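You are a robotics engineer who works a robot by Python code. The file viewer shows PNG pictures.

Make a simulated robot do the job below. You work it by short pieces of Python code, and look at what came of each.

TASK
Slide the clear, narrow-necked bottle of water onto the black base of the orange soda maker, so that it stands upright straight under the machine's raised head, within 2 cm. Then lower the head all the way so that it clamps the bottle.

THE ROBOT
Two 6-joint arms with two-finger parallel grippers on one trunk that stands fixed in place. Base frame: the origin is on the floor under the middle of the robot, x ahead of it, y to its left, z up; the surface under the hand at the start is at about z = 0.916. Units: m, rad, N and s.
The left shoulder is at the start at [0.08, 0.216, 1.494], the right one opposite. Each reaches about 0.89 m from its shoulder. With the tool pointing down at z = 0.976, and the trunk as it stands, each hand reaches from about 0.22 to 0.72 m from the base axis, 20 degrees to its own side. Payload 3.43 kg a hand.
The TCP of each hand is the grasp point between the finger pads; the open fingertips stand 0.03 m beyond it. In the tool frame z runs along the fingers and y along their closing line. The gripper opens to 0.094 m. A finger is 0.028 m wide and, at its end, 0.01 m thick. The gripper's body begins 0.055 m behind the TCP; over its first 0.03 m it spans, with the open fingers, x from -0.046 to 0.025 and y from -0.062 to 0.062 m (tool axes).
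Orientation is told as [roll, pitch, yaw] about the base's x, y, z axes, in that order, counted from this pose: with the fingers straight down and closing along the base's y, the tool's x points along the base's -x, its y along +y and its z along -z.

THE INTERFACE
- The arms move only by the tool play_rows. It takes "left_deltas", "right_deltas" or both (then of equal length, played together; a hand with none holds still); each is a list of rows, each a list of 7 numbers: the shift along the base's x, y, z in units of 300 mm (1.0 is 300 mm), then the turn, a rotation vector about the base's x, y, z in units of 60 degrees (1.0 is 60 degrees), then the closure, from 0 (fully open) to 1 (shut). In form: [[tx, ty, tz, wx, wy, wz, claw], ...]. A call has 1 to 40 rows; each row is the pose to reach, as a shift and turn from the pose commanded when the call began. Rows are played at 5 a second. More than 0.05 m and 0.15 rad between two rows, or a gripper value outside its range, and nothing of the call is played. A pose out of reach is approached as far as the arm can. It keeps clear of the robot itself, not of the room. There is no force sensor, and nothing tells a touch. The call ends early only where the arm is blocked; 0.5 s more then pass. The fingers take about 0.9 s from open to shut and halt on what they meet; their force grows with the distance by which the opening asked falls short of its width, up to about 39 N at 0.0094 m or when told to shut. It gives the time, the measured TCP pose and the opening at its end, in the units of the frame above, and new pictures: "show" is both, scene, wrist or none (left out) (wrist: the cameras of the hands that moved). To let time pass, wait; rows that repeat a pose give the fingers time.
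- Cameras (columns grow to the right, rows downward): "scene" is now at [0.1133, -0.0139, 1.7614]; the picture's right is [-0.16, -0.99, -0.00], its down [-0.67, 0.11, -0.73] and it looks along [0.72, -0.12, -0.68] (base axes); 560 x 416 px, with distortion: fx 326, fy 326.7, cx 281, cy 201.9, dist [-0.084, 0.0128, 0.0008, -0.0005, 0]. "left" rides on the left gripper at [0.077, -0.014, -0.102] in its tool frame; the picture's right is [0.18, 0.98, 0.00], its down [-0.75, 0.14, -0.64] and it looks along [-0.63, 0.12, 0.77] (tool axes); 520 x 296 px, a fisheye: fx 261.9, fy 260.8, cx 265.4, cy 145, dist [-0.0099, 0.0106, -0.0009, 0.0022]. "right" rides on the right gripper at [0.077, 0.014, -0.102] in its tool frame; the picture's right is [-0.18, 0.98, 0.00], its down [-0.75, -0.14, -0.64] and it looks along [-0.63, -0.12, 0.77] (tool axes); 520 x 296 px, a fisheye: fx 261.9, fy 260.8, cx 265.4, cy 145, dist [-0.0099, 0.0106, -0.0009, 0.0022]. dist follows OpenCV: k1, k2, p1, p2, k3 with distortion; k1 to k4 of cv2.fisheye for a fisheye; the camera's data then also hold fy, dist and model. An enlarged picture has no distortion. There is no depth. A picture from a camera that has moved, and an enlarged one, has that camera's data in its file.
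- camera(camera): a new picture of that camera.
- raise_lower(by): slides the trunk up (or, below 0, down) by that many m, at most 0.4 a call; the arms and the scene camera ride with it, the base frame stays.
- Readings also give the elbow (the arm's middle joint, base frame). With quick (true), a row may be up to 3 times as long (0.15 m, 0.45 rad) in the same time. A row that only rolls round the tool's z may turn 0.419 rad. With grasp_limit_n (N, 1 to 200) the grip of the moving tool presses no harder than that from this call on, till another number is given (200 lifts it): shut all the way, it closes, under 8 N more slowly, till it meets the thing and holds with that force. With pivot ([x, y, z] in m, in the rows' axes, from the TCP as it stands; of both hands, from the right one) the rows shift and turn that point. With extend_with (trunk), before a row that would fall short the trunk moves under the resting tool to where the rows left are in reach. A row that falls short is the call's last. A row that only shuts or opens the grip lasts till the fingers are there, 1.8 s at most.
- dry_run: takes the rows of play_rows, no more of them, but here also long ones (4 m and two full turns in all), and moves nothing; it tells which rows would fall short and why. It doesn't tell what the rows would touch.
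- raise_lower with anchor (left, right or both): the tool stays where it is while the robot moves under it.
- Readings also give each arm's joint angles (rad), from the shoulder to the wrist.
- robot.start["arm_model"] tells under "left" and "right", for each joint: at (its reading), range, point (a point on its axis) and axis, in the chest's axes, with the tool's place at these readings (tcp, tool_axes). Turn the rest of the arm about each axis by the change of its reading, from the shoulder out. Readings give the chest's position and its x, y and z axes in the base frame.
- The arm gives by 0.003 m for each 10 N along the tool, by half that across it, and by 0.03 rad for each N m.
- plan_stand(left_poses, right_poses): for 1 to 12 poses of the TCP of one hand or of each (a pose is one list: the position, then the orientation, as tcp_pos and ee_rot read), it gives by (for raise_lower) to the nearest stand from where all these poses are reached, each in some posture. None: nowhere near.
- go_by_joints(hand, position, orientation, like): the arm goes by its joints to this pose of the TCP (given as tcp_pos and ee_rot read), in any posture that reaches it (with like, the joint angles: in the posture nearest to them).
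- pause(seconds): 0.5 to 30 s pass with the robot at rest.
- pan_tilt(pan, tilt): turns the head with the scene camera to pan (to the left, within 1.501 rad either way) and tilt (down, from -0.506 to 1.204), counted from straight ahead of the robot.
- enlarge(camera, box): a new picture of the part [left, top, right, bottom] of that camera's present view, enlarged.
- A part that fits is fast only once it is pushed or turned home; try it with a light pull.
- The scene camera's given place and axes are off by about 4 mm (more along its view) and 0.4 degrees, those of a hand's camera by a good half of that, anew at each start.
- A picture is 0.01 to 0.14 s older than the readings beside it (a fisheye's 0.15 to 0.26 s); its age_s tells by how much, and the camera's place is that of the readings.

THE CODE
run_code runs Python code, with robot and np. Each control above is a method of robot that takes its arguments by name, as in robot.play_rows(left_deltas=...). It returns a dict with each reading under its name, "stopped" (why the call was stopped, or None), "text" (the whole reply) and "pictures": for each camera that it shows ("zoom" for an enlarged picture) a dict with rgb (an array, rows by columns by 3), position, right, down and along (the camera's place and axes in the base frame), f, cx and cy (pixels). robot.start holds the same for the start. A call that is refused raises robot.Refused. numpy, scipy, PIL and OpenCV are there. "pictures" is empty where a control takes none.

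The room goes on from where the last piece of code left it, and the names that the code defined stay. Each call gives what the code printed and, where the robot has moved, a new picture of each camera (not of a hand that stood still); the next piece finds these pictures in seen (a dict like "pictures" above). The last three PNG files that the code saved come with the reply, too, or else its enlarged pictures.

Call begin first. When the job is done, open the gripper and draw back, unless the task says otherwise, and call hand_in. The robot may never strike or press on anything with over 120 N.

Request:
begin()

```text
The code runs in /workdir/runs/start0.
time: 0.0
left_tcp_pos: [0.6834, 0.2171, 1.1714]
left_ee_rot: [0.003, 0.0, -0.003]
left_width: 0.0938
left_joint angles: [0.0, 0.85, 0.0, 1.134, -0.002, -1.984, -0.003]
left_elbow: [0.3727, 0.2145, 1.2848]
right_tcp_pos: [0.5305, -0.6437, 1.1614]
right_ee_rot: [0.0, -0.002, 0.0]
right_width: 0.0938
right_joint angles: [0.759, 0.904, 0.0, 0.998, 0.0, -1.901, -0.759]
right_elbow: [0.3007, -0.4274, 1.2969]
trunk travel left (down, up): [-0.826, 0.014]
chest position: [0.0007, -0.0007, 1.4936]
chest axes: [[1.0, 0.0, -0.0003], [0.0, 1.0, 0.0001], [0.0003, -0.0001, 1.0]]
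head pan, tilt: [-0.164, 0.747]
at 0 s; pictures: scene, right, left
```

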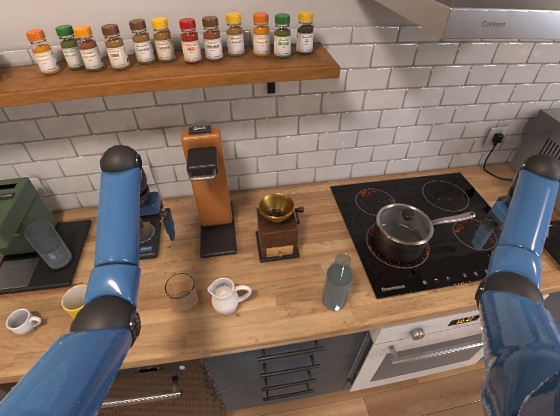

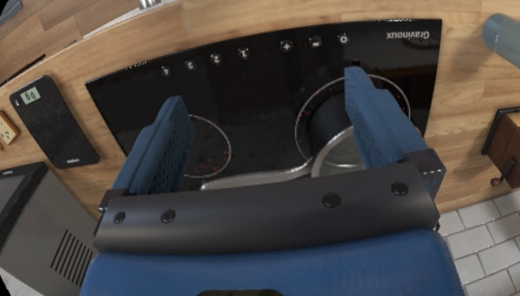

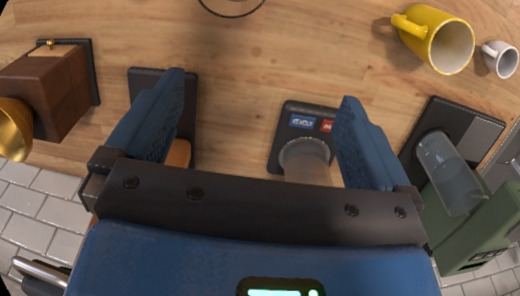

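```python
import json
print(robot.start.keys())
print(robot.start['arm_model'])
for k,v in robot.start['pictures'].items():
    print(k,{a:b for a,b in v.items() if a!='rgb'})
r=robot.enlarge(camera='scene',box=[150,110,290,270]);z1=r['pictures']['zoom']
print({a:b for a,b in z1.items() if a!='rgb'})
r=robot.enlarge(camera='scene',box=[280,230,390,330]);z2=r['pictures']['zoom']
r=robot.enlarge(camera='scene',box=[130,190,370,340]);z3=r['pictures']['zoom']
```

```text
dict_keys(['stopped', 'text', 'time', 'left_tcp_pos', 'left_ee_rot', 'left_width', 'left_joint angles', 'left_elbow', 'right_tcp_pos', 'right_ee_rot', 'right_width', 'right_joint angles', 'right_elbow', 'trunk travel left (down, up)', 'chest position', 'chest axes', 'head pan, tilt', 'pictures', 'arm_model'])
{'left': {'at': [0.0, 0.84945, 0.0, 1.13499, -0.00087, -1.98409, -0.00279], 'range': [[-1.8675, 1.8675], [-1.15192, 2.16421], [0.0, 0.0], [0.03491, 2.56563], [-2.86234, 2.86234], [-2.00713, 2.00713], [-3.00197, 3.00197]], 'point': [[0.0795, 0.2158, 0.1021], [0.0795, 0.2158, 0.0002], [0.1612, 0.2158, -0.0716], [0.3762, 0.2158, -0.2113], [0.4841, 0.2158, -0.2043], [0.6818, 0.2158, -0.1174], [0.6819, 0.2159, -0.1874]], 'axis': [[-0.0003, 0.0001, 1.0], [0.0001, -1.0, 0.0001], [0.0, 0.0, 0.0], [0.0001, -1.0, 0.0001], [-0.9155, -0.0001, -0.4022], [0.0004, -1.0, -0.0008], [-0.0006, -0.0008, 1.0]], 'slides': [False, False, False, False, False, False, False], 'tcp': [0.6819, 0.216, -0.3224], 'tool_axes': [[-1.0, 0.0023, -0.0006], [0.0023, 1.0, 0.0008], [0.0006, 0.0008, -1.0]]}, 'right': {'at': [0.75957, 0.90373, 0.0, 0.9978, -0.00017, -1.90136, -0.75974], 'range': [[-1.8675, 1.8675], [-1.15192, 2.16421], [0.0, 0.0], [0.03491, 2.56563], [-2.86234, 2.86234], [-2.00713, 2.00713], [-3.00197, 3.00197]], 'point': [[0.0795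, -0.2155, 0.1021], [0.0795, -0.2155, 0.0003], [0.1415, -0.2743, -0.067], [0.3027, -0.4273, -0.1948], [0.3811, -0.5018, -0.1968], [0.5292, -0.6424, -0.1266], [0.5292, -0.6424, -0.1966]], 'axis': [[0.0003, -0.0001, -1.0], [-0.6885, -0.7252, -0.0001], [0.0, 0.0, 0.0], [-0.6885, -0.7252, -0.0001], [0.6858, -0.6512, 0.325], [-0.6886, -0.7252, 0.0], [0.0003, -0.0003, -1.0]], 'slides': [False, False, False, False, False, False, False], 'tcp': [0.5293, -0.6425, -0.3316], 'tool_axes': [[-1.0, -0.0003, -0.0003], [-0.0003, 1.0, -0.0003], [0.0003, -0.0003, -1.0]]}}
scene {'position': array([ 0.1133, -0.0139,  1.7614]), 'right': array([-1.638e-01, -9.865e-01, -1.000e-04]), 'down': array([-0.6711,  0.1115, -0.7329]), 'along': array([ 0.723 , -0.12  , -0.6803]), 'f': 326.0, 'cx': 281.0, 'cy': 201.9, 'fy': 326.7, 'dist': array([-0.084 ,  0.0128,  0.0008, -0.0005,  0.    ]), 'model': 'radial', 'age_s': 0.03}
right {'position': array([ 0.4528, -0.6272,  1.2634]), 'right': array([1.845e-01, 9.829e-01, 4.000e-04]), 'down': array([ 0.7546, -0.142 ,  0.6407]), 'along': array([ 0.6298, -0.118 , -0.7678]), 'f': 261.9, 'cx': 265.4, 'cy': 145.0, 'fy': 260.8, 'dist': array([-0.0099,  0.0106, -0.0009,  0.0022]), 'model': 'fisheye', 'age_s': 0.248}
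left {'position': array([0.6054, 0.2009, 1.2729]), 'right': array([-0.1815,  0.9834,  0.001 ]), 'down': array([0.7533, 0.1385, 0.6429]), 'along': array([ 0.6321,  0.1174, -0.7659]), 'f': 261.9, 'cx': 265.4, 'cy': 145.0, 'fy': 260.8, 'dist': array([-0.0099,  0.0106, -0.0009,  0.0022]), 'model': 'fisheye', 'age_s': 0.215}
{'position': array([ 0.1133, -0.0139,  1.7614]), 'right': array([-1.638e-01, -9.865e-01, -1.000e-04]), 'down': array([-0.6711,  0.1115, -0.7329]), 'along': array([ 0.723 , -0.12  , -0.6803]), 'f': 828.6, 'cx': 438.4, 'cy': 238.0, 'age_s': 0.03}
at 0 s; pictures: 002_zoom.png, 003_zoom.png, 004_zoom.png
```

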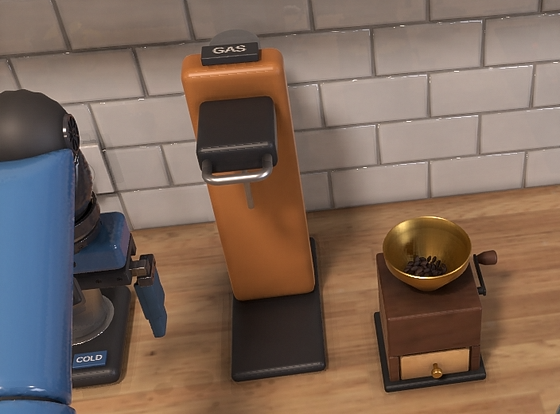

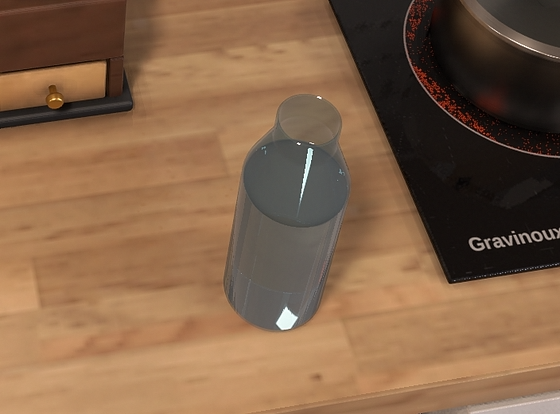

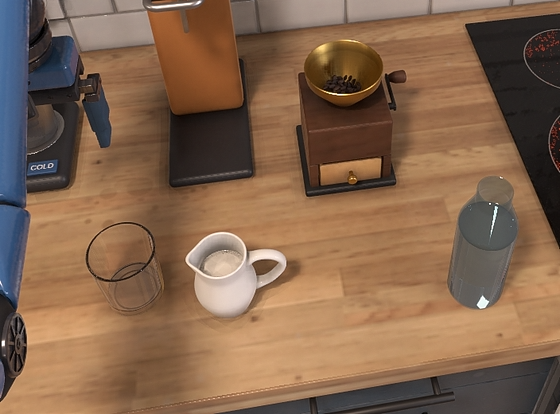

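```python
import cv2
from PIL import Image
from scipy.spatial.transform import Rotation as Rot
np.set_printoptions(precision=4,suppress=True)
def ray(p,u,v):
    m=p.get('model')
    fy=p.get('fy',p['f'])
    K=np.array([[p['f'],0,p['cx']],[0,fy,p['cy']],[0,0,1.]])
    pt=np.array([[[u,v]]],float)
    if m=='radial': x,y=cv2.undistortPoints(pt,K,np.array(p['dist'])).ravel()
    elif m=='fisheye': x,y=cv2.fisheye.undistortPoints(pt,K,np.array(p['dist'])).ravel()
    else: x,y=(u-p['cx'])/p['f'],(v-p['cy'])/fy
    d=np.array(p['along'])+x*np.array(p['right'])+y*np.array(p['down'])
    return np.array(p['position']),d/np.linalg.norm(d)
def onz(p,u,v,z=0.916):
    o,d=ray(p,u,v); return o+d*(z-o[2])/d[2]
def onx(p,u,v,x):
    o,d=ray(p,u,v); return o+d*(x-o[0])/d[0]
def ony(p,u,v,y):
    o,d=ray(p,u,v); return o+d*(y-o[1])/d[1]
def proj(p,P):
    P=np.atleast_2d(np.array(P,float))-np.array(p['position'])
    C=np.stack([P@np.array(p['right']),P@np.array(p['down']),P@np.array(p['along'])],1)
    fy=p.get('fy',p['f'])
    K=np.array([[p['f'],0,p['cx']],[0,fy,p['cy']],[0,0,1.]])
    m=p.get('model')
    if m=='radial': q=cv2.projectPoints(C,np.zeros(3),np.zeros(3),K,np.array(p['dist']))[0].reshape(-1,2)
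    elif m=='fisheye': q=cv2.fisheye.projectPoints(C.reshape(-1,1,3),np.zeros(3),np.zeros(3),K,np.array(p['dist']))[0].reshape(-1,2)
    else: q=np.stack([C[:,0]/C[:,2]*p['f']+p['cx'],C[:,1]/C[:,2]*fy+p['cy']],1)
    return q
def tri(*obs):
    A=np.zeros((3,3));b=np.zeros(3);rs=[]
    for p,u,v in obs:
        o,d=ray(p,u,v);M=np.eye(3)-np.outer(d,d);A+=M;b+=M@o;rs.append((o,M))
    X=np.linalg.solve(A,b)
    return X,[round(float(np.linalg.norm(M@(X-o))),4) for o,M in rs]
print('base corners',onz(z1,232,380),onz(z1,327,370),onz(z1,313,238,0.93))
print('col bottom',onz(z1,234,300,0.93),onz(z1,316,292,0.93))
print('grinder',onz(z1,386,392),onz(z1,486,378),onz(z1,374,315))
print('bottle bottom',onz(z2,272,333),onz(z2,224,285),onz(z2,322,295))
print('jug',onz(z3,225,318),onz(z3,225,298),'glass',onz(z3,135,290))
print('edge',onz(z3,250,395),onz(z3,550,347))
print('wall',onz(z3,100,48),onz(z3,400,17))
r=robot.enlarge(camera='scene',box=[165,115,245,200]);z4=r['pictures']['zoom']
r=robot.enlarge(camera='left',box=[60,20,260,200]);z5=r['pictures']['zoom']
r=robot.enlarge(camera='right',box=[420,0,520,100]);z6=r['pictures']['zoom']
```

```text
base corners [0.7939 0.138  0.916 ] [0.7901 0.0183 0.916 ] [1.0272 0.0219 0.93  ]
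col bottom [0.9199 0.135  0.93  ] [0.9166 0.0238 0.93  ]
grinder [ 0.7435 -0.0521  0.916 ] [ 0.7443 -0.1798  0.916 ] [ 0.8739 -0.0511  0.916 ]
bottle bottom [ 0.5395 -0.2354  0.916 ] [ 0.5808 -0.212   0.916 ] [ 0.5618 -0.2785  0.916 ]
jug [0.5795 0.0678 0.916 ] [0.6063 0.0668 0.916 ] glass [0.6359 0.1781 0.916 ]
edge [0.4815 0.0435 0.916 ] [ 0.4796 -0.3104  0.916 ]
wall [1.1105 0.2598 0.916 ] [ 1.1077 -0.2632  0.916 ]
at 0 s; pictures: 005_zoom.png, 006_zoom.png, 007_zoom.png
```

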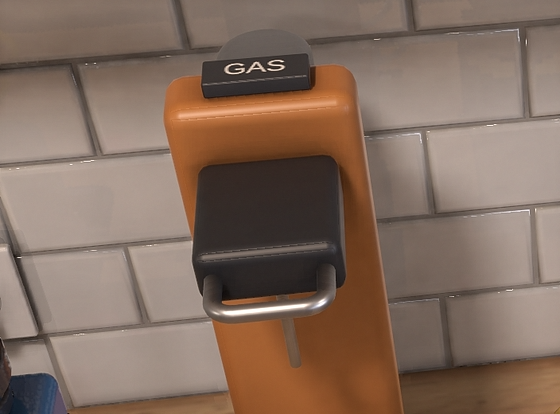

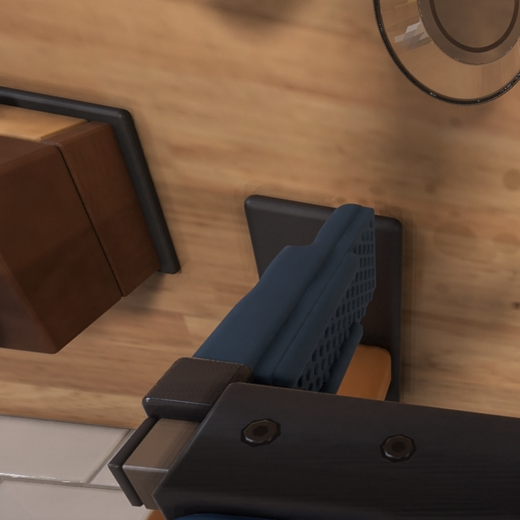

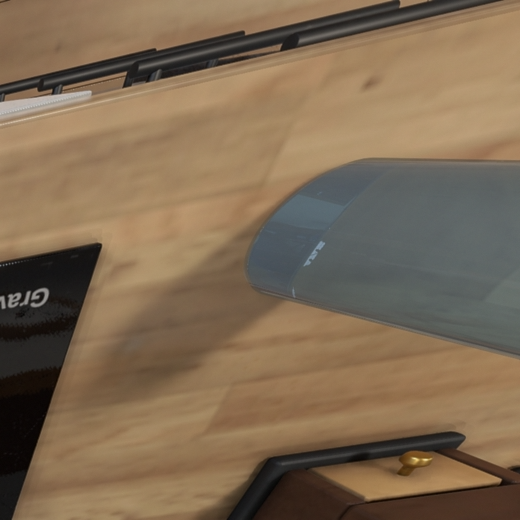

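```python
AM=robot.start['arm_model']
def fk(side,q,chest,allpts=False):
    m=AM[side];R=np.eye(3);t=np.zeros(3);pts=[]
    for i in range(7):
        p=np.array(m['point'][i]);a=np.array(m['axis'][i])
        pts.append(R@p+t+chest)
        if np.linalg.norm(a)<.5: continue
        Ri=Rot.from_rotvec(a/np.linalg.norm(a)*(q[i]-m['at'][i])).as_matrix()
        ti=p-Ri@p
        t=R@ti+t;R=R@Ri
    P=R@np.array(m['tcp'])+t+chest
    T=R@np.array(m['tool_axes']).T
    return (P,T,pts) if allpts else (P,T)
R0=np.diag([-1.,1,-1])
def e2R(e): return Rot.from_euler('xyz',e).as_matrix()@R0
def R2e(R): return Rot.from_matrix(R@R0).as_euler('xyz')
from scipy.optimize import least_squares
def ik(side,P,T,chest,q0):
    idx=[0,1,3,4,5,6];rg=np.array(AM[side]['range'])[idx]
    def f(x):
        q=np.zeros(7);q[idx]=x
        p,t=fk(side,q,chest)
        return np.r_[p-P,0.3*Rot.from_matrix(t@T.T).as_rotvec()]
    s=least_squares(f,np.clip(np.array(q0)[idx],rg[:,0]+1e-4,rg[:,1]-1e-4),bounds=(rg[:,0],rg[:,1]))
    q=np.zeros(7);q[idx]=s.x
    return q,np.linalg.norm(s.fun)
def toolR(yaw,pitch,up=True):
    # fingers along yaw, pitch degrees below horizontal; up: camera on top
    y,p=np.radians(yaw),np.radians(pitch)
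    z=np.array([np.cos(y)*np.cos(p),np.sin(y)*np.cos(p),-np.sin(p)])
    yy=np.array([-np.sin(y),np.cos(y),0.])
    if up: yy=-yy
    return np.stack([np.cross(yy,z),yy,z],1)
print(toolR(0,90,False),toolR(0,0,True))
print('mouth',onx(z2,309,119,0.572),'water',onx(z2,295,185,0.572), 'water edges',onz(z2,244,180,1.06),onz(z2,347,190,1.06))
print('jug top',onx(z3,220,255,0.606),'glass top',onx(z3,122,253,0.636))
for n,(u,v) in dict(nozzle=(296,365),handle=(270,314),headtopfront=(266,250),headtopback=(268,160),coltopfront=(260,105)).items():
    print(n,ony(z4,u,v,0.078),[onx(z4,u,v,x) for x in (0.78,0.82,0.86,0.917)])
```

```text
[[-1. -0.  0.]
 [ 0.  1.  0.]
 [-0.  0. -1.]] [[ 0.  0.  1.]
 [ 0. -1.  0.]
 [ 1. -0. -0.]]
mouth [ 0.572  -0.2455  1.1133] water [ 0.572  -0.2455  1.0439] water edges [ 0.5706 -0.2096  1.06  ] [ 0.5527 -0.2714  1.06  ]
jug top [0.606  0.0613 1.0121] glass top [0.636  0.1767 0.9994]
nozzle [0.8444 0.078  1.1528] [array([0.78  , 0.0699, 1.2065]), array([0.82  , 0.0749, 1.1732]), array([0.86  , 0.08  , 1.1399]), array([0.917 , 0.0871, 1.0924])]
handle [0.7809 0.078  1.2423] [array([0.78  , 0.0779, 1.2431]), array([0.82  , 0.0834, 1.212 ]), array([0.86  , 0.0889, 1.1809]), array([0.917 , 0.0967, 1.1365])]
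headtopfront [0.8168 0.078  1.2579] [array([0.78  , 0.0732, 1.2842]), array([0.82  , 0.0784, 1.2556]), array([0.86  , 0.0836, 1.227 ]), array([0.917 , 0.0911, 1.1862])]
headtopback [0.9047 0.078  1.258 ] [array([0.78  , 0.0635, 1.3373]), array([0.82  , 0.0682, 1.3119]), array([0.86  , 0.0728, 1.2864]), array([0.917 , 0.0794, 1.2502])]
coltopfront [0.9179 0.078  1.2866] [array([0.78  , 0.0622, 1.368 ]), array([0.82  , 0.0668, 1.3444]), array([0.86  , 0.0714, 1.3208]), array([0.917 , 0.0779, 1.2871])]
at 0 s; pictures: none, as the robot has not moved
```

```python
S={'last':robot.start,'grip':{'left':0.,'right':0.}}
def pose(side,r=None):
    r=r or S['last']; return np.array(r[side+'_tcp_pos']),e2R(r[side+'_ee_rot'])
def rep(r,sides=('left','right')):
    S['last']=r
    print('t',r['time'],'stopped',r['stopped'],'chest',r['chest position'])
    for s in sides: print(s,np.array(r[s+'_tcp_pos']),np.array(r[s+'_ee_rot']),'w',r[s+'_width'],'q',np.array(r[s+'_joint angles']),'elbow',np.array(r[s+'_elbow']))
def mkrows(side,wps,step=0.025,astep=0.1,grip=None,smooth=True):
    P0,T0=pose(side);rows=[];Pa,Ta=P0,T0
    g=S['grip'][side] if grip is None else grip
    for P,T in wps:
        P=np.array(P,float);T=Ta if T is None else T
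        rv=Rot.from_matrix(T@Ta.T).as_rotvec()
        k=1.5 if smooth else 1
        n=int(max(1,np.ceil(k*np.linalg.norm(P-Pa)/step),np.ceil(k*np.linalg.norm(rv)/astep)))
        for i in range(1,n+1):
            s=i/n
            if smooth: s=s*s*(3-2*s)
            Pi=Pa+s*(P-Pa);Ti=Rot.from_rotvec(s*rv).as_matrix()@Ta
            rows.append(list((Pi-P0)/0.3)+list(Rot.from_matrix(Ti@T0.T).as_rotvec()/np.radians(60))+[g])
        Pa,Ta=P,T
    return [[float(x) for x in r] for r in rows]
def go(side,wps,dry=False,show=None,extra={},**kw):
    rows=mkrows(side,wps,**kw)
    if dry:
        r=robot.dry_run(**{side+'_deltas':rows});print(len(rows),r['text']);return r
    a={side+'_deltas':rows};a.update(extra)
    if show:a['show']=show
    r=robot.play_rows(**a);S['grip'][side]=rows[-1][6];rep(r,(side,));return r
chest=np.array(robot.start['chest position'])
T=toolR(-40,50,False);P=np.array([0.60,0.36,1.27])
print(ik('left',P,T,chest,robot.start['left_joint angles']))
r=go('left',[([0.60,0.28,1.22],toolR(-10,70,False)),(P,T)],dry=True,step=0.04,astep=0.13)
```

```text
(array([ 0.5013,  0.6054,  0.    ,  1.7986,  0.7165, -1.9936, -0.7575]), np.float64(5.058016426266423e-07))
13 left hand would fall short: row 2, 3, 4, 5, 6, 7, 8, 9 (row 2: joint 5 at its end (1 is at the shoulder); short by 0.025 m and 0.087 rad; another posture of the arm reaches the last pose; with extend_with the robot looks for a place from which the rows are in reach)
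at 0 s; pictures: scene
```

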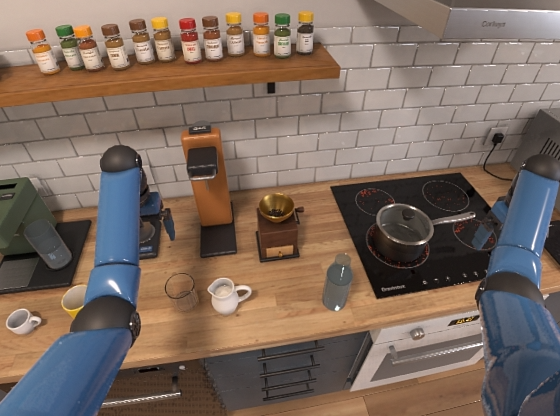

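```python
def check(side,wps,chest=None,q0=None,start=None,n=4,verbose=True):
    chest=np.array(S['last']['chest position']) if chest is None else np.array(chest)
    q=np.array(S['last'][side+'_joint angles']) if q0 is None else q0
    Pa,Ta=pose(side) if start is None else start
    for P,T in wps:
        P=np.array(P,float);T=Ta if T is None else T
        rv=Rot.from_matrix(T@Ta.T).as_rotvec()
        for i in range(1,n+1):
            s=i/n;Pi=Pa+s*(P-Pa);Ti=Rot.from_rotvec(s*rv).as_matrix()@Ta
            q,e=ik(side,Pi,Ti,chest,q);pts=fk(side,q,chest,True)[2]
            if verbose: print(Pi.round(3),q.round(2),'err %.3f'%e,'elb',pts[3].round(2),'wr',pts[5].round(2))
        Pa,Ta=P,T
    return q
wps=[([0.68,0.24,1.19],toolR(0,55,False)),([0.63,0.36,1.26],toolR(-40,42,False))]
check('left',wps)
r=go('left',wps,dry=True,step=0.04,astep=0.13)
```

```text
[0.683 0.223 1.176] [ 0.01  0.76  0.    1.32 -0.   -1.93 -0.02] err 0.000 elb [0.36 0.22 1.26] wr [0.65 0.22 1.38]
[0.682 0.229 1.181] [ 0.02  0.67  0.    1.48  0.01 -1.85 -0.02] err 0.000 elb [0.33 0.22 1.23] wr [0.62 0.23 1.38]
[0.681 0.234 1.185] [ 0.04  0.59  0.    1.61  0.02 -1.74 -0.03] err 0.000 elb [0.31 0.22 1.21] wr [0.59 0.23 1.37]
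[0.68 0.24 1.19] [ 0.05  0.51  0.    1.72  0.03 -1.61 -0.04] err 0.000 elb [0.29 0.23 1.19] wr [0.56 0.24 1.36]
[0.668 0.27  1.208] [ 0.17  0.49  0.    1.78  0.22 -1.64 -0.25] err 0.000 elb [0.28 0.25 1.19] wr [0.54 0.29 1.37]
[0.655 0.3   1.225] [ 0.29  0.5   0.    1.8   0.42 -1.68 -0.45] err 0.000 elb [0.28 0.27 1.19] wr [0.53 0.35 1.38]
[0.643 0.33  1.242] [ 0.41  0.54  0.    1.77  0.62 -1.74 -0.63] err 0.000 elb [0.28 0.3  1.2 ] wr [0.52 0.4  1.39]
[0.63 0.36 1.26] [ 0.51  0.6   0.    1.7   0.8  -1.82 -0.81] err 0.000 elb [0.28 0.33 1.21] wr [0.51 0.46 1.4 ]
17 every row is in reach
at 0 s; pictures: scene
```

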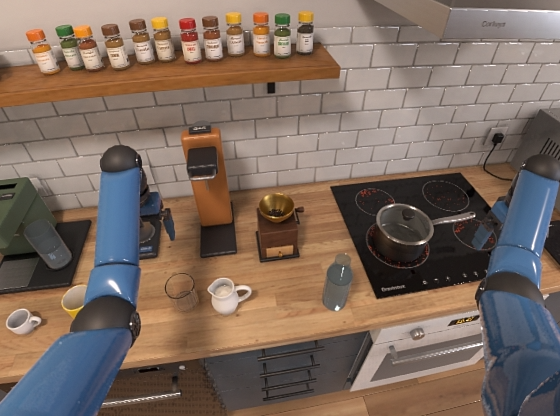

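```python
wps=[([0.64,0.24,1.18],toolR(0,55,False)),([0.62,0.36,1.25],toolR(-40,42,False))]
check('left',wps,n=2)
r=go('left',wps,step=0.04,astep=0.13)
```

```text
[0.662 0.229 1.176] [ 0.03  0.61  0.    1.57  0.01 -1.88 -0.02] err 0.000 elb [0.32 0.22 1.22] wr [0.6  0.23 1.37]
[0.64 0.24 1.18] [ 0.06  0.4   0.    1.86  0.03 -1.65 -0.04] err 0.000 elb [0.25 0.22 1.17] wr [0.52 0.24 1.35]
[0.63  0.3   1.215] [ 0.31  0.43  0.    1.88  0.43 -1.7  -0.45] err 0.000 elb [0.26 0.27 1.18] wr [0.5  0.35 1.37]
[0.62 0.36 1.25] [ 0.52  0.56  0.    1.73  0.8  -1.82 -0.82] err 0.000 elb [0.27 0.33 1.21] wr [0.5  0.46 1.39]
t 3.9 stopped None chest [0.0005, -0.0006, 1.4936]
left [0.619  0.3598 1.2494] [-0.001 -0.839 -0.701] w 0.0938 q [ 0.52   0.555  0.     1.73   0.806 -1.817 -0.82 ] elbow [0.2718 0.3236 1.2062]
at 4 s; pictures: scene, left
```

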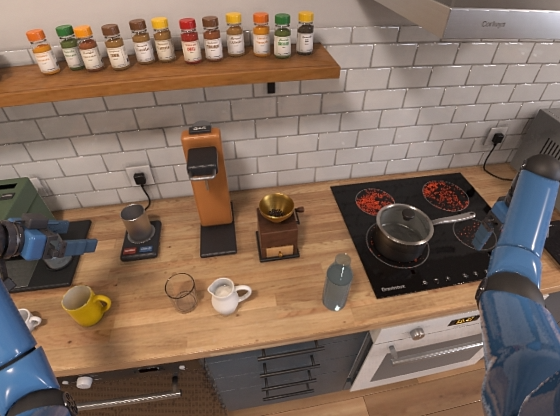

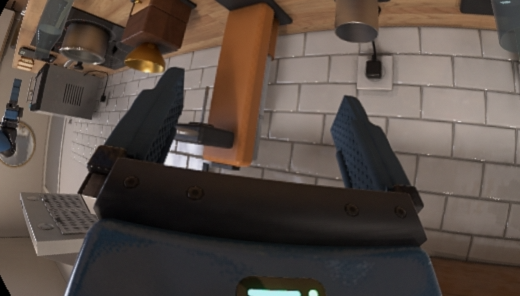

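```python
wps=[([0.68,0.36,1.20],toolR(-64,48,False))]
check('left',wps,n=2)
```

```text
[0.65  0.36  1.225] [ 0.49  0.68  0.    1.45  0.81 -1.84 -1.06] err 0.000 elb [0.3  0.34 1.23] wr [0.56 0.47 1.37]
[0.68 0.36 1.2 ] [ 0.46  0.83  0.    1.1   0.77 -1.84 -1.33] err 0.000 elb [0.34 0.35 1.28] wr [0.62 0.48 1.35]
at 4 s; pictures: none, as the robot has not moved
```

```python
wps=[([0.64,0.33,1.21],toolR(-54,50,False))]
r=go('left',wps,step=0.04,astep=0.13)
r=robot.enlarge(camera='left',box=[180,0,350,170]);z7=r['pictures']['zoom']
```

```text
t 5.2 stopped None chest [0.0005, -0.0005, 1.4936]
left [0.64   0.3278 1.2103] [-0.005 -0.696 -0.934] w 0.0938 q [ 0.426  0.632  0.     1.522  0.726 -1.892 -1.033] elbow [0.3012 0.3185 1.2271]
at 5 s; pictures: scene, left, 015_zoom.png
```

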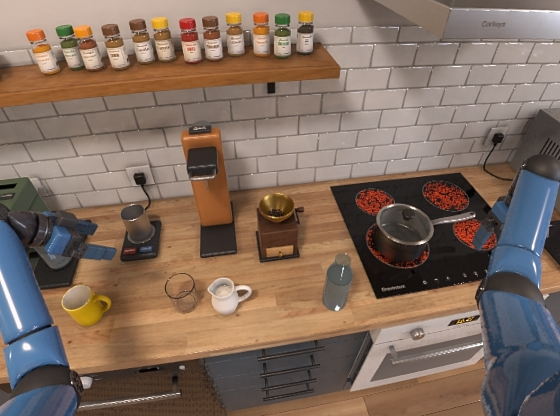

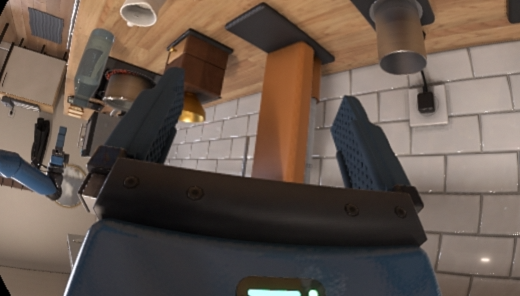

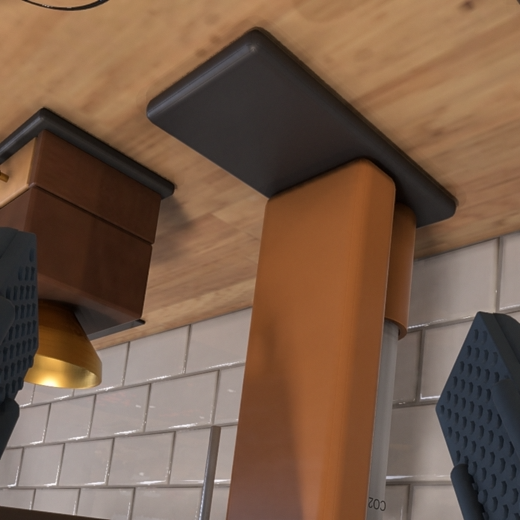

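```python
r=robot.enlarge(camera='scene',box=[330,165,510,305])
wps=[([0.64,0.33,1.21],toolR(-52,30,False))]
r=go('left',wps,step=0.04,astep=0.13)
r=robot.enlarge(camera='left',box=[180,20,340,180]);z8=r['pictures']['zoom']
```

```text
t 6.7 stopped None chest [0.0006, -0.0005, 1.4936]
left [0.6399 0.3311 1.2092] [ 0.008 -1.05  -0.917] w 0.0938 q [ 0.517  0.539  0.     1.497  1.042 -1.682 -1.1  ] elbow [0.2704 0.3226 1.2014]
at 7 s; pictures: scene, left, 017_zoom.png, 019_zoom.png
```

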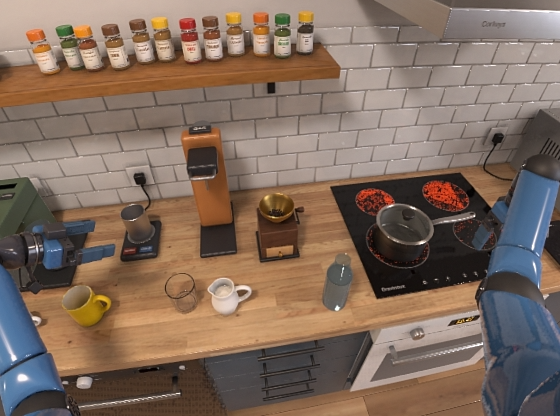

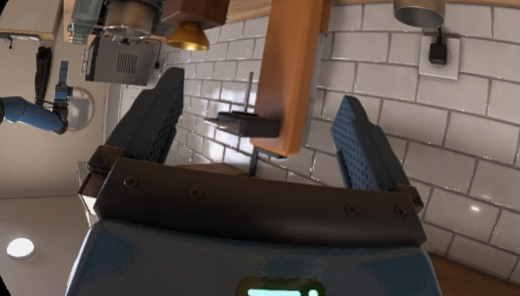

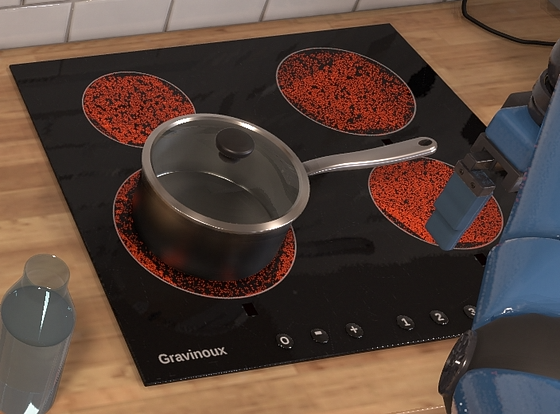

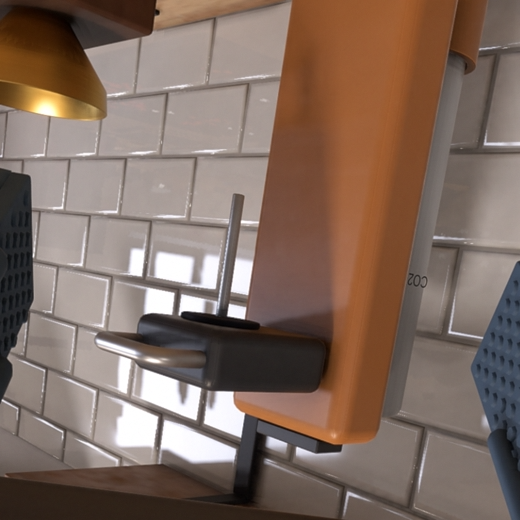

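```python
print('nozzle',tri((z4,296,364),(z8,238,196),(z7,215,428)))
print('nozzle left only',tri((z4,296,364),(z8,238,196)))
print('handle',tri((z4,270,314),(z8,122,349)))
for y in (0.076,0.08): 
    print('tip',ony(z8,238,196,y),'root',ony(z8,222,315,y),'collar',ony(z8,181,314,y),ony(z8,259,327,y))
print('head left face',[ony(z8,u,v,0.078+0.037) for u,v in [(210,335),(205,390),(328,340),(320,392)]])
print('handle left corner',ony(z8,150,357,0.078+0.028),ony(z8,203,358,0.078+0.028))
print('base corner front-left top',tri((z1,235,374),(z7,254,44)),' front-right top',tri((z1,324,364),(z7,153,111)))
print('base bottom FL',onz(z7,256,28),'FR',onz(z7,147,105),'BL',onz(z7,457,202))
print('column bottom', tri((z1,316,292),(z7,268,198)))
im=Image.fromarray(z7['rgb']).crop((130,10,400,220)).resize((1080,840),Image.LANCZOS);im.save('a.png')
```

```text
nozzle (array([0.8361, 0.0749, 1.1505]), [0.0082, 0.0027, 0.0055])
nozzle left only (array([0.8382, 0.0755, 1.1523]), [0.0054, 0.0054])
handle (array([0.773 , 0.0755, 1.2439]), [0.0041, 0.0041])
tip [0.8331 0.076  1.1486] root [0.8339 0.076  1.2168] collar [0.8046 0.076  1.2187] [0.8642 0.076  1.2216]
tip [0.8298 0.08   1.1491] root [0.8306 0.08   1.2165] collar [0.8017 0.08   1.2184] [0.8606 0.08   1.2212]
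head left face [array([0.796, 0.115, 1.225]), array([0.7979, 0.115 , 1.2541]), array([0.8856, 0.115 , 1.222 ]), array([0.8862, 0.115 , 1.2538])]
handle left corner [0.7672 0.106  1.2396] [0.8007 0.106  1.2385]
base corner front-left top (array([0.78  , 0.1313, 0.9323]), [0.0075, 0.0075])  front-right top (array([0.7827, 0.0214, 0.9261]), [0.0074, 0.0074])
base bottom FL [0.7744 0.1313 0.916 ] FR [0.7741 0.0169 0.916 ] BL [1.0052 0.1329 0.916 ]
column bottom (array([0.9011, 0.0227, 0.9353]), [0.0075, 0.0075])
at 7 s; pictures: a.png
```

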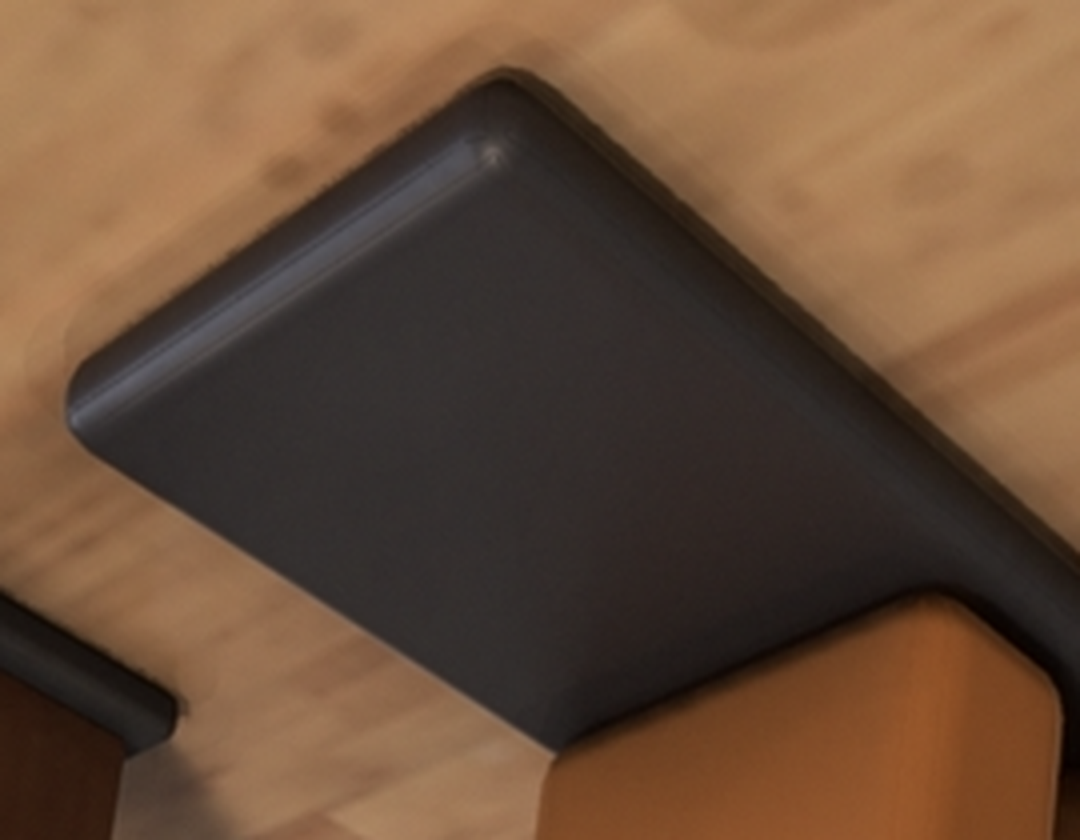

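```python
def iks(side,P,T,chest):
    out=[]
    for q5 in (-2,-0.8,0.8,2):
        for q6 in (-1,1):
            for q7 in (-2,2):
                q,e=ik(side,np.array(P,float),T,np.array(chest),[0,0.5,0,1.2,q5,q6,q7])
                if e<1e-3 and not any(np.abs(q-o).max()<0.05 for o in out): out.append(q)
    return out
for cz in (1.34,1.28):
    ch=[0,0,cz]
    for name,P,yaw in [('pre',[0.49,-0.31,1.06],40),('grasp',[0.572,-0.2455,1.02],40),('grasp',[0.572,-0.2455,1.02],25),('front',[0.72,0.02,1.04],28),('place',[0.834,0.075,1.037],28)]:
        for q in iks('right',P,toolR(yaw,20),ch):
            pts=fk('right',q,np.array(ch),True)[2]
            print(cz,name,yaw,q.round(2),'elb',pts[3].round(2),'wr',pts[5].round(2))
```

```text
1.34 pre 40 [ 0.69  0.06  0.    2.11 -1.96  1.63 -0.95] elb [ 0.13 -0.25  0.98] wr [ 0.34 -0.43  1.13]
1.34 pre 40 [ 0.69  0.06  0.    2.11  1.18 -1.63  2.19] elb [ 0.13 -0.25  0.98] wr [ 0.34 -0.43  1.13]
1.34 grasp 40 [ 0.42  0.11  0.    1.92 -2.09  1.35 -0.98] elb [ 0.15 -0.25  0.98] wr [ 0.42 -0.37  1.09]
1.34 grasp 40 [ 0.42  0.11  0.    1.92  1.05 -1.35  2.17] elb [ 0.15 -0.25  0.98] wr [ 0.42 -0.37  1.09]
1.34 grasp 25 [ 0.34  0.    0.    2.04 -2.32  1.11 -0.76] elb [ 0.11 -0.23  0.98] wr [ 0.4  -0.33  1.09]
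1.34 grasp 25 [ 0.34  0.    0.    2.04  0.82 -1.11  2.38] elb [ 0.11 -0.23  0.98] wr [ 0.4  -0.33  1.09]
1.34 front 28 [-0.3   0.43  0.    1.53  0.26 -0.76  2.88] elb [ 0.26 -0.16  1.03] wr [ 0.55 -0.07  1.11]
1.34 place 28 [-0.33  0.86  0.    0.75  0.38 -0.42  2.74] elb [ 0.36 -0.12  1.13] wr [ 0.66 -0.02  1.11]
1.34 place 28 [-0.33  0.86  0.    0.75 -2.77  0.42 -0.4 ] elb [ 0.36 -0.12  1.13] wr [ 0.66 -0.02  1.11]
1.28 pre 40 [ 0.69  0.16  0.    2.21 -1.94  1.7  -0.76] elb [ 0.15 -0.28  0.93] wr [ 0.34 -0.43  1.13]
1.28 pre 40 [ 0.69  0.16  0.    2.21  1.2  -1.7   2.38] elb [ 0.15 -0.28  0.93] wr [ 0.34 -0.43  1.13]
1.28 grasp 40 [ 0.42  0.18  0.    2.03 -2.12  1.44 -0.81] elb [ 0.17 -0.26  0.93] wr [ 0.42 -0.37  1.09]
1.28 grasp 40 [ 0.42  0.18  0.    2.03  1.02 -1.44  2.33] elb [ 0.17 -0.26  0.93] wr [ 0.42 -0.37  1.09]
1.28 grasp 25 [ 0.34  0.08  0.    2.16  0.76 -1.25  2.53] elb [ 0.14 -0.24  0.92] wr [ 0.4  -0.33  1.09]
1.28 grasp 25 [ 0.34  0.08  0.    2.16 -2.38  1.25 -0.61] elb [ 0.14 -0.24  0.92] wr [ 0.4  -0.33  1.09]
1.28 front 28 [-0.3   0.48  0.    1.63  0.23 -0.91  2.94] elb [ 0.27 -0.16  0.98] wr [ 0.55 -0.07  1.11]
1.28 place 28 [-0.33  0.86  0.    0.93  0.27 -0.59  2.86] elb [ 0.36 -0.12  1.07] wr [ 0.66 -0.02  1.11]
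at 7 s; pictures: none, as the robot has not moved
```

```python
chest=np.array(S['last']['chest position'])
qa=np.array(S['last']['right_joint angles'])
Ppre=np.array([0.475,-0.33,1.21]);Tpre=toolR(40,20)
qb,e=ik('right',Ppre,Tpre,chest,[0.69,0.06,0,2.11,1.18,-1.63,2.19]);print(qb,e)
wps=[]
for s in np.linspace(0,1,33)[1:]:
    q=qa+(qb-qa)*s
    P,T,pts=fk('right',q,chest,True);wps.append((P,T))
    if round(s*32)%4==0: print(P.round(3),T[:,2].round(2),'cam',(P+T@np.array([0.077,0.014,-0.102])).round(2),'elb',pts[3].round(2))
r=go('right',wps,dry=True,step=0.049,astep=0.149,smooth=False)
```

```text
[ 0.7659  0.0598  0.      2.1004  1.2217 -1.678   2.1606] 5.092941778084864e-10
[ 0.541 -0.613  1.143] [ 0.14  0.07 -0.99] cam [ 0.46 -0.58  1.24] elb [ 0.29 -0.41  1.27]
[ 0.547 -0.579  1.132] [ 0.27  0.14 -0.95] cam [ 0.47 -0.54  1.22] elb [ 0.27 -0.4   1.24]
[ 0.549 -0.542  1.128] [ 0.4   0.21 -0.89] cam [ 0.47 -0.49  1.22] elb [ 0.25 -0.38  1.21]
[ 0.546 -0.502  1.131] [ 0.5   0.29 -0.81] cam [ 0.48 -0.46  1.23] elb [ 0.23 -0.35  1.19]
[ 0.537 -0.461  1.141] [ 0.59  0.37 -0.71] cam [ 0.48 -0.43  1.25] elb [ 0.2  -0.33  1.17]
[ 0.523 -0.418  1.158] [ 0.66  0.45 -0.6 ] cam [ 0.47 -0.41  1.27] elb [ 0.18 -0.31  1.15]
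[ 0.502 -0.374  1.181] [ 0.7   0.53 -0.48] cam [ 0.45 -0.4   1.3 ] elb [ 0.15 -0.28  1.14]
[ 0.475 -0.33   1.21 ] [ 0.72  0.6  -0.34] cam [ 0.43 -0.39  1.32] elb [ 0.12 -0.26  1.13]
32 every row is in reach
at 7 s; pictures: scene
```

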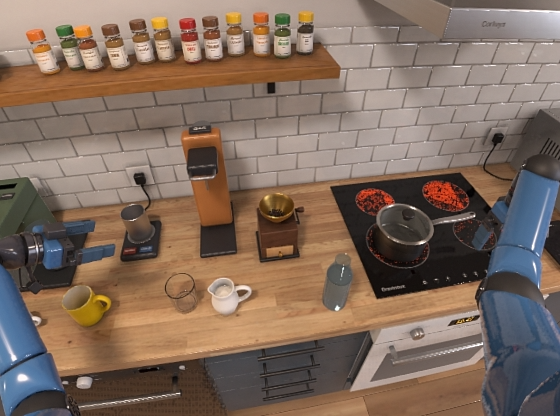

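```python
r=go('right',wps,step=0.049,astep=0.149,smooth=False,show='both')
pR1=r['pictures']['right']
check('left',[pose('left')],chest=[0,0,1.35],n=1)
```

```text
t 13.6 stopped None chest [0.0003, -0.0003, 1.4936]
right [ 0.4734 -0.3286  1.2113] [-0.001  1.224 -2.443] w 0.0938 q [ 0.766  0.056  0.     2.105  1.225 -1.677  2.161] elbow [ 0.1223 -0.2552  1.1356]
[0.64  0.331 1.209] [ 0.52  0.74  0.    1.64  1.1  -1.85 -0.79] err 0.000 elb [0.32 0.35 1.11] wr [0.53 0.47 1.31]
at 14 s; pictures: scene, right
```

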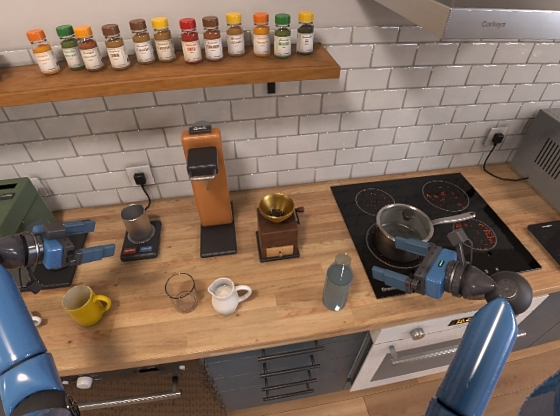

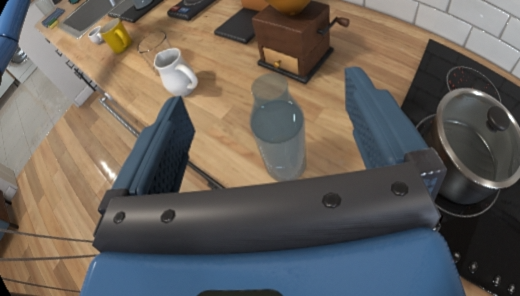

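```python
r=robot.enlarge(camera='right',box=[215,62,340,187]);b1=r['pictures']['zoom']
r=robot.enlarge(camera='right',box=[140,0,340,110]);g1=r['pictures']['zoom']
r=robot.raise_lower(by=-0.13,anchor='left');rep(r)
r=robot.enlarge(camera='right',box=[180,0,360,180]);b2=r['pictures']['zoom']
```

```text
t 16.3 stopped None chest [-0.0, 0.0005, 1.363]
left [0.6412 0.3321 1.2111] [ 0.005 -1.05  -0.919] w 0.0938 q [ 0.517  0.719  0.     1.632  1.094 -1.836 -0.82 ] elbow [0.3125 0.3478 1.116 ]
right [ 0.4746 -0.3284  1.08  ] [ 0.004  1.226 -2.437] w 0.0938 q [ 0.766  0.058  0.     2.103  1.225 -1.679  2.159] elbow [ 0.1193 -0.2559  1.0045]
at 16 s; pictures: scene, right, 025_zoom.png, 026_zoom.png, 028_zoom.png
```

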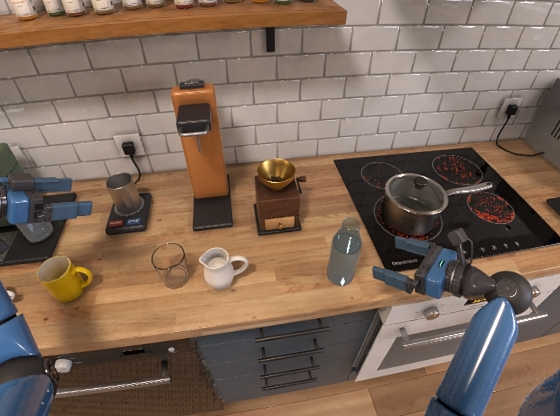

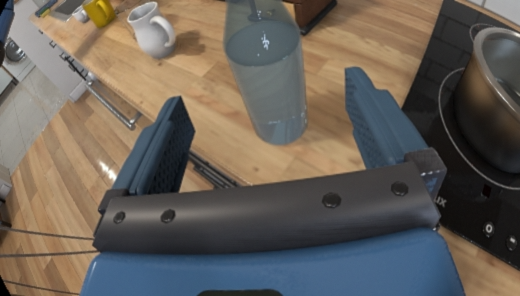

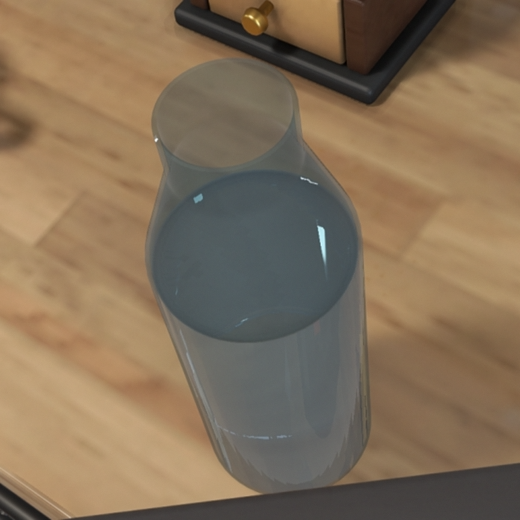

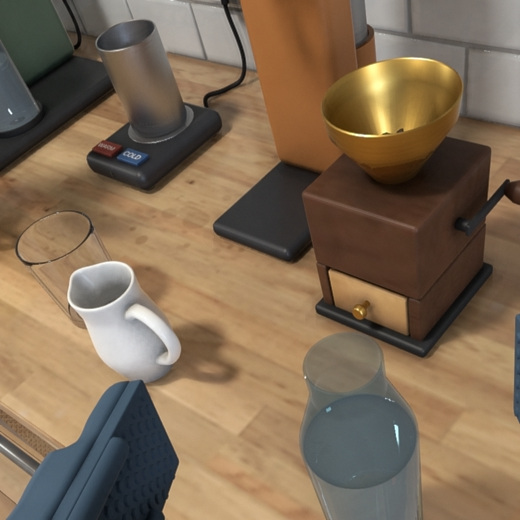

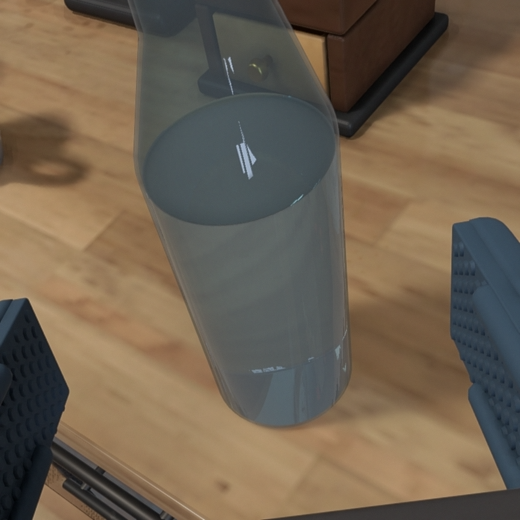

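```python
def fitcirc(obs,x0,fix={}):
    def full(x):
        x=np.array(x,float)
        for k,v in fix.items(): x[k]=v
        return x
    def f(x):
        x=full(x);res=[]
        for p,pts in obs:
            for u,v in pts:
                X=onz(p,u,v,x[2]);res.append(np.hypot(X[0]-x[0],X[1]-x[1])-x[3])
        return res
    s=least_squares(f,x0);return full(s.x),np.round(s.fun,4)
print('water',fitcirc([(b1,[(154,265),(357,245),(255,342),(262,171),(180,318),(330,305),(190,195),(330,190)]),(b2,[(143,180),(336,135),(215,225),(255,94),(300,200),(180,115)])],[0.57,-0.245,1.04,0.033]))
for z in (1.10,1.11,1.12): print('mouth',fitcirc([(b1,[(153,125),(297,100),(215,168),(232,59),(175,78),(275,145)])],[0.57,-0.245,z,0.02],{2:z}))
print('foot',fitcirc([(b2,[(280,427),(352,378),(217,390),(330,410),(240,418)])],[0.57,-0.245,0.916,0.033],{2:0.916}))
print('grinder corner',tri((b1,371,103),(b2,350,137),(g1,423,357)),onz(g1,423,357),onz(g1,316,310),onz(g1,492,270))
print('base FL,FR',onz(g1,214,232),onz(g1,293,262))
print('FL tri',tri((g1,216,226),(z7,254,44)),'FR tri',tri((g1,293,254),(z7,153,111)),'col',tri((g1,281,161),(z7,365,160)))
print('jug handle',onz(g1,180,350,0.975),'funnel',tri((g1,392,97),(z1,427,248)))
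```

```text
water (array([ 0.5698, -0.2406,  1.0395,  0.0346]), array([ 0.0015, -0.0028,  0.0004, -0.001 ,  0.0011, -0.0024,  0.0012,
       -0.0017, -0.0028,  0.0041, -0.0006,  0.0009,  0.0023, -0.0001]))
mouth (array([ 0.5736, -0.2346,  1.1   ,  0.0207]), array([-0.    ,  0.0004, -0.0001, -0.0005,  0.0003, -0.0002]))
mouth (array([ 0.567 , -0.2414,  1.11  ,  0.0197]), array([-0.    ,  0.0004, -0.0001, -0.0004,  0.0003, -0.0002]))
mouth (array([ 0.5603, -0.2482,  1.12  ,  0.0188]), array([-0.    ,  0.0004, -0.0001, -0.0004,  0.0003, -0.0002]))
foot (array([ 0.5673, -0.2479,  0.916 ,  0.0362]), array([-0.0003, -0.    , -0.0001,  0.0002,  0.0002]))
grinder corner (array([ 0.7469, -0.1703,  0.9031]), [0.0022, 0.0049, 0.0027]) [ 0.7356 -0.1747  0.916 ] [ 0.7402 -0.0437  0.916 ] [ 0.8648 -0.1747  0.916 ]
base FL,FR [0.7908 0.1517 0.916 ] [0.7887 0.0258 0.916 ]
FL tri (array([0.7783, 0.1318, 0.9316]), [0.0057, 0.0057]) FR tri (array([0.7821, 0.021 , 0.9252]), [0.0065, 0.0065]) col (array([0.8971, 0.125 , 0.9405]), [0.0055, 0.0055])
jug handle [ 0.6001 -0.0108  0.975 ] funnel (array([ 0.8026, -0.1147,  1.098 ]), [0.0008, 0.0008])
at 16 s; pictures: none, as the robot has not moved
```

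```python
B=np.array([0.568,-0.243]);Tg=toolR(40,20);d=np.array([np.cos(np.radians(40)),np.sin(np.radians(40))])
wps=[(np.r_[B-0.085*d,1.02],Tg)]
check('right',wps,n=2)
r=go('right',wps,show='wrist');p=r['pictures']['right']
r=robot.enlarge(camera='right',box=[180,0,360,180]);b3=r['pictures']['zoom']
def draw(p,curves,name,scale=1):
    im=np.ascontiguousarray(p['rgb'].copy())
    if scale!=1: im=cv2.resize(im,None,fx=scale,fy=scale,interpolation=cv2.INTER_CUBIC)
    for c,col in curves:
        q=(proj(p,c)+0.5)*scale-0.5
        for a in q:
            if np.all(np.abs(a)<5000): cv2.circle(im,(int(round(a[0])),int(round(a[1]))),1,col,-1)
    Image.fromarray(im).save(name)
def circ(x,y,z,r,n=40):
    t=np.linspace(0,2*np.pi,n,endpoint=False);return np.stack([x+r*np.cos(t),y+r*np.sin(t),z+0*t],1)
draw(b3,[(circ(*B,0.916,0.035),(255,0,0)),(circ(*B,1.04,0.035),(255,255,0))],'a.png')
```

```text
[ 0.489 -0.313  1.05 ] [ 0.7   0.02  0.    2.04  1.19 -1.59  2.09] err 0.000 elb [ 0.11 -0.24  1.  ] wr [ 0.34 -0.44  1.12]
[ 0.503 -0.298  1.02 ] [ 0.64  0.    0.    1.97  1.16 -1.51  2.02] err 0.000 elb [ 0.11 -0.24  1.  ] wr [ 0.36 -0.42  1.09]
t 17.8 stopped None chest [-0.0001, 0.0005, 1.363]
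right [ 0.5027 -0.2978  1.021 ] [-0.016  1.218 -2.461] w 0.0938 q [ 0.644 -0.002  0.     1.976  1.157 -1.508  2.033] elbow [ 0.1089 -0.238   1.0001]
at 18 s; pictures: scene, right, a.png
```

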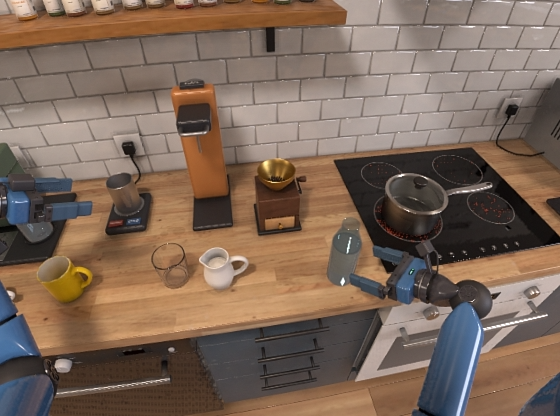

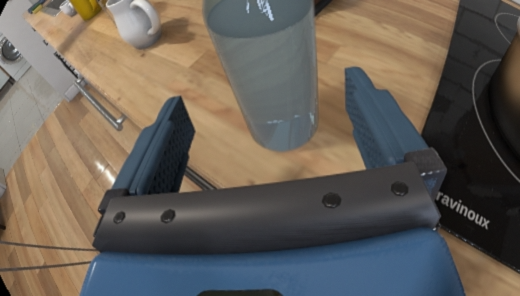

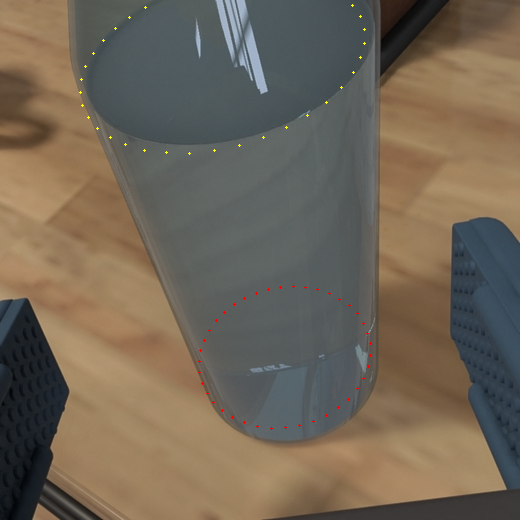

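```python
def fitcyl(obs,x0):
    def f(x):
        res=[]
        for p,pts in obs:
            for u,v in pts:
                o,dd=ray(p,u,v);n=np.array([-dd[1],dd[0]]);n/=np.linalg.norm(n)
                res.append(abs(n@(x[:2]-o[:2]))-x[2])
        return res
    s=least_squares(f,x0);return s.x,s.fun.round(4)
print(fitcyl([(b3,[(82,110),(198,385),(380,60),(378,370)]),(b2,[(140,190),(212,385),(341,160),(351,370)]),(b1,[(152,290),(210,450),(364,260),(371,420)])],[0.568,-0.243,0.035]))
print(fitcyl([(b3,[(82,110),(198,385),(380,60),(378,370)]),(z2,[(240,190),(224,280),(348,195),(325,290)])],[0.568,-0.243,0.035]))
for z in (0.916,0.91,0.905):
    print(z,fitcirc([(b3,[(290,442),(378,380),(208,402),(350,420),(240,431)])],[0.57,-0.245,0.916,0.033],{2:z})[0],fitcirc([(b2,[(280,427),(352,378),(217,390),(330,410),(240,418)])],[0.57,-0.245,0.916,0.033],{2:z})[0])
print('water',fitcirc([(b3,[(88,95),(200,145),(300,118),(373,35),(130,135),(110,42)])],[0.57,-0.245,1.04,0.033],{2:1.04}))
```

```text
(array([ 0.5287, -0.282 ,  0.0253]), array([-0.0021, -0.0012, -0.0007, -0.001 , -0.0018, -0.0005,  0.0033,
        0.0028,  0.0018,  0.0038, -0.0015, -0.003 ]))
(array([ 0.5686, -0.244 ,  0.0356]), array([ 0.0009,  0.0023,  0.0018,  0.0014, -0.0016, -0.0008, -0.0026,
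       -0.0013]))
0.916 [ 0.5655 -0.2481  0.916   0.0363] [ 0.5673 -0.2479  0.916   0.0362]
0.91 [ 0.5686 -0.2452  0.91    0.0374] [ 0.5703 -0.2449  0.91    0.037 ]
0.905 [ 0.5711 -0.2427  0.905   0.0382] [ 0.5729 -0.2424  0.905   0.0377]
water (array([ 0.5704, -0.2441,  1.04  ,  0.0346]), array([ 0.001 , -0.0003, -0.0002,  0.0003, -0.0001, -0.0007]))
at 18 s; pictures: none, as the robot has not moved
```

```python
B=np.array([0.569,-0.2445])
r=go('right',[(np.r_[B-0.001*d,1.014],Tg)],step=0.015,show='wrist')
r=robot.enlarge(camera='scene',box=[300,200,420,300])
```

```text
t 20.1 stopped None chest [-0.0, 0.0004, 1.363]
right [ 0.5669 -0.2456  1.0141] [ 0.01   1.224 -2.435] w 0.0938 q [ 0.424  0.07   0.     1.866  1.072 -1.306  2.08 ] elbow [ 0.1341 -0.2411  1.005 ]
at 20 s; pictures: scene, right, 034_zoom.png
```

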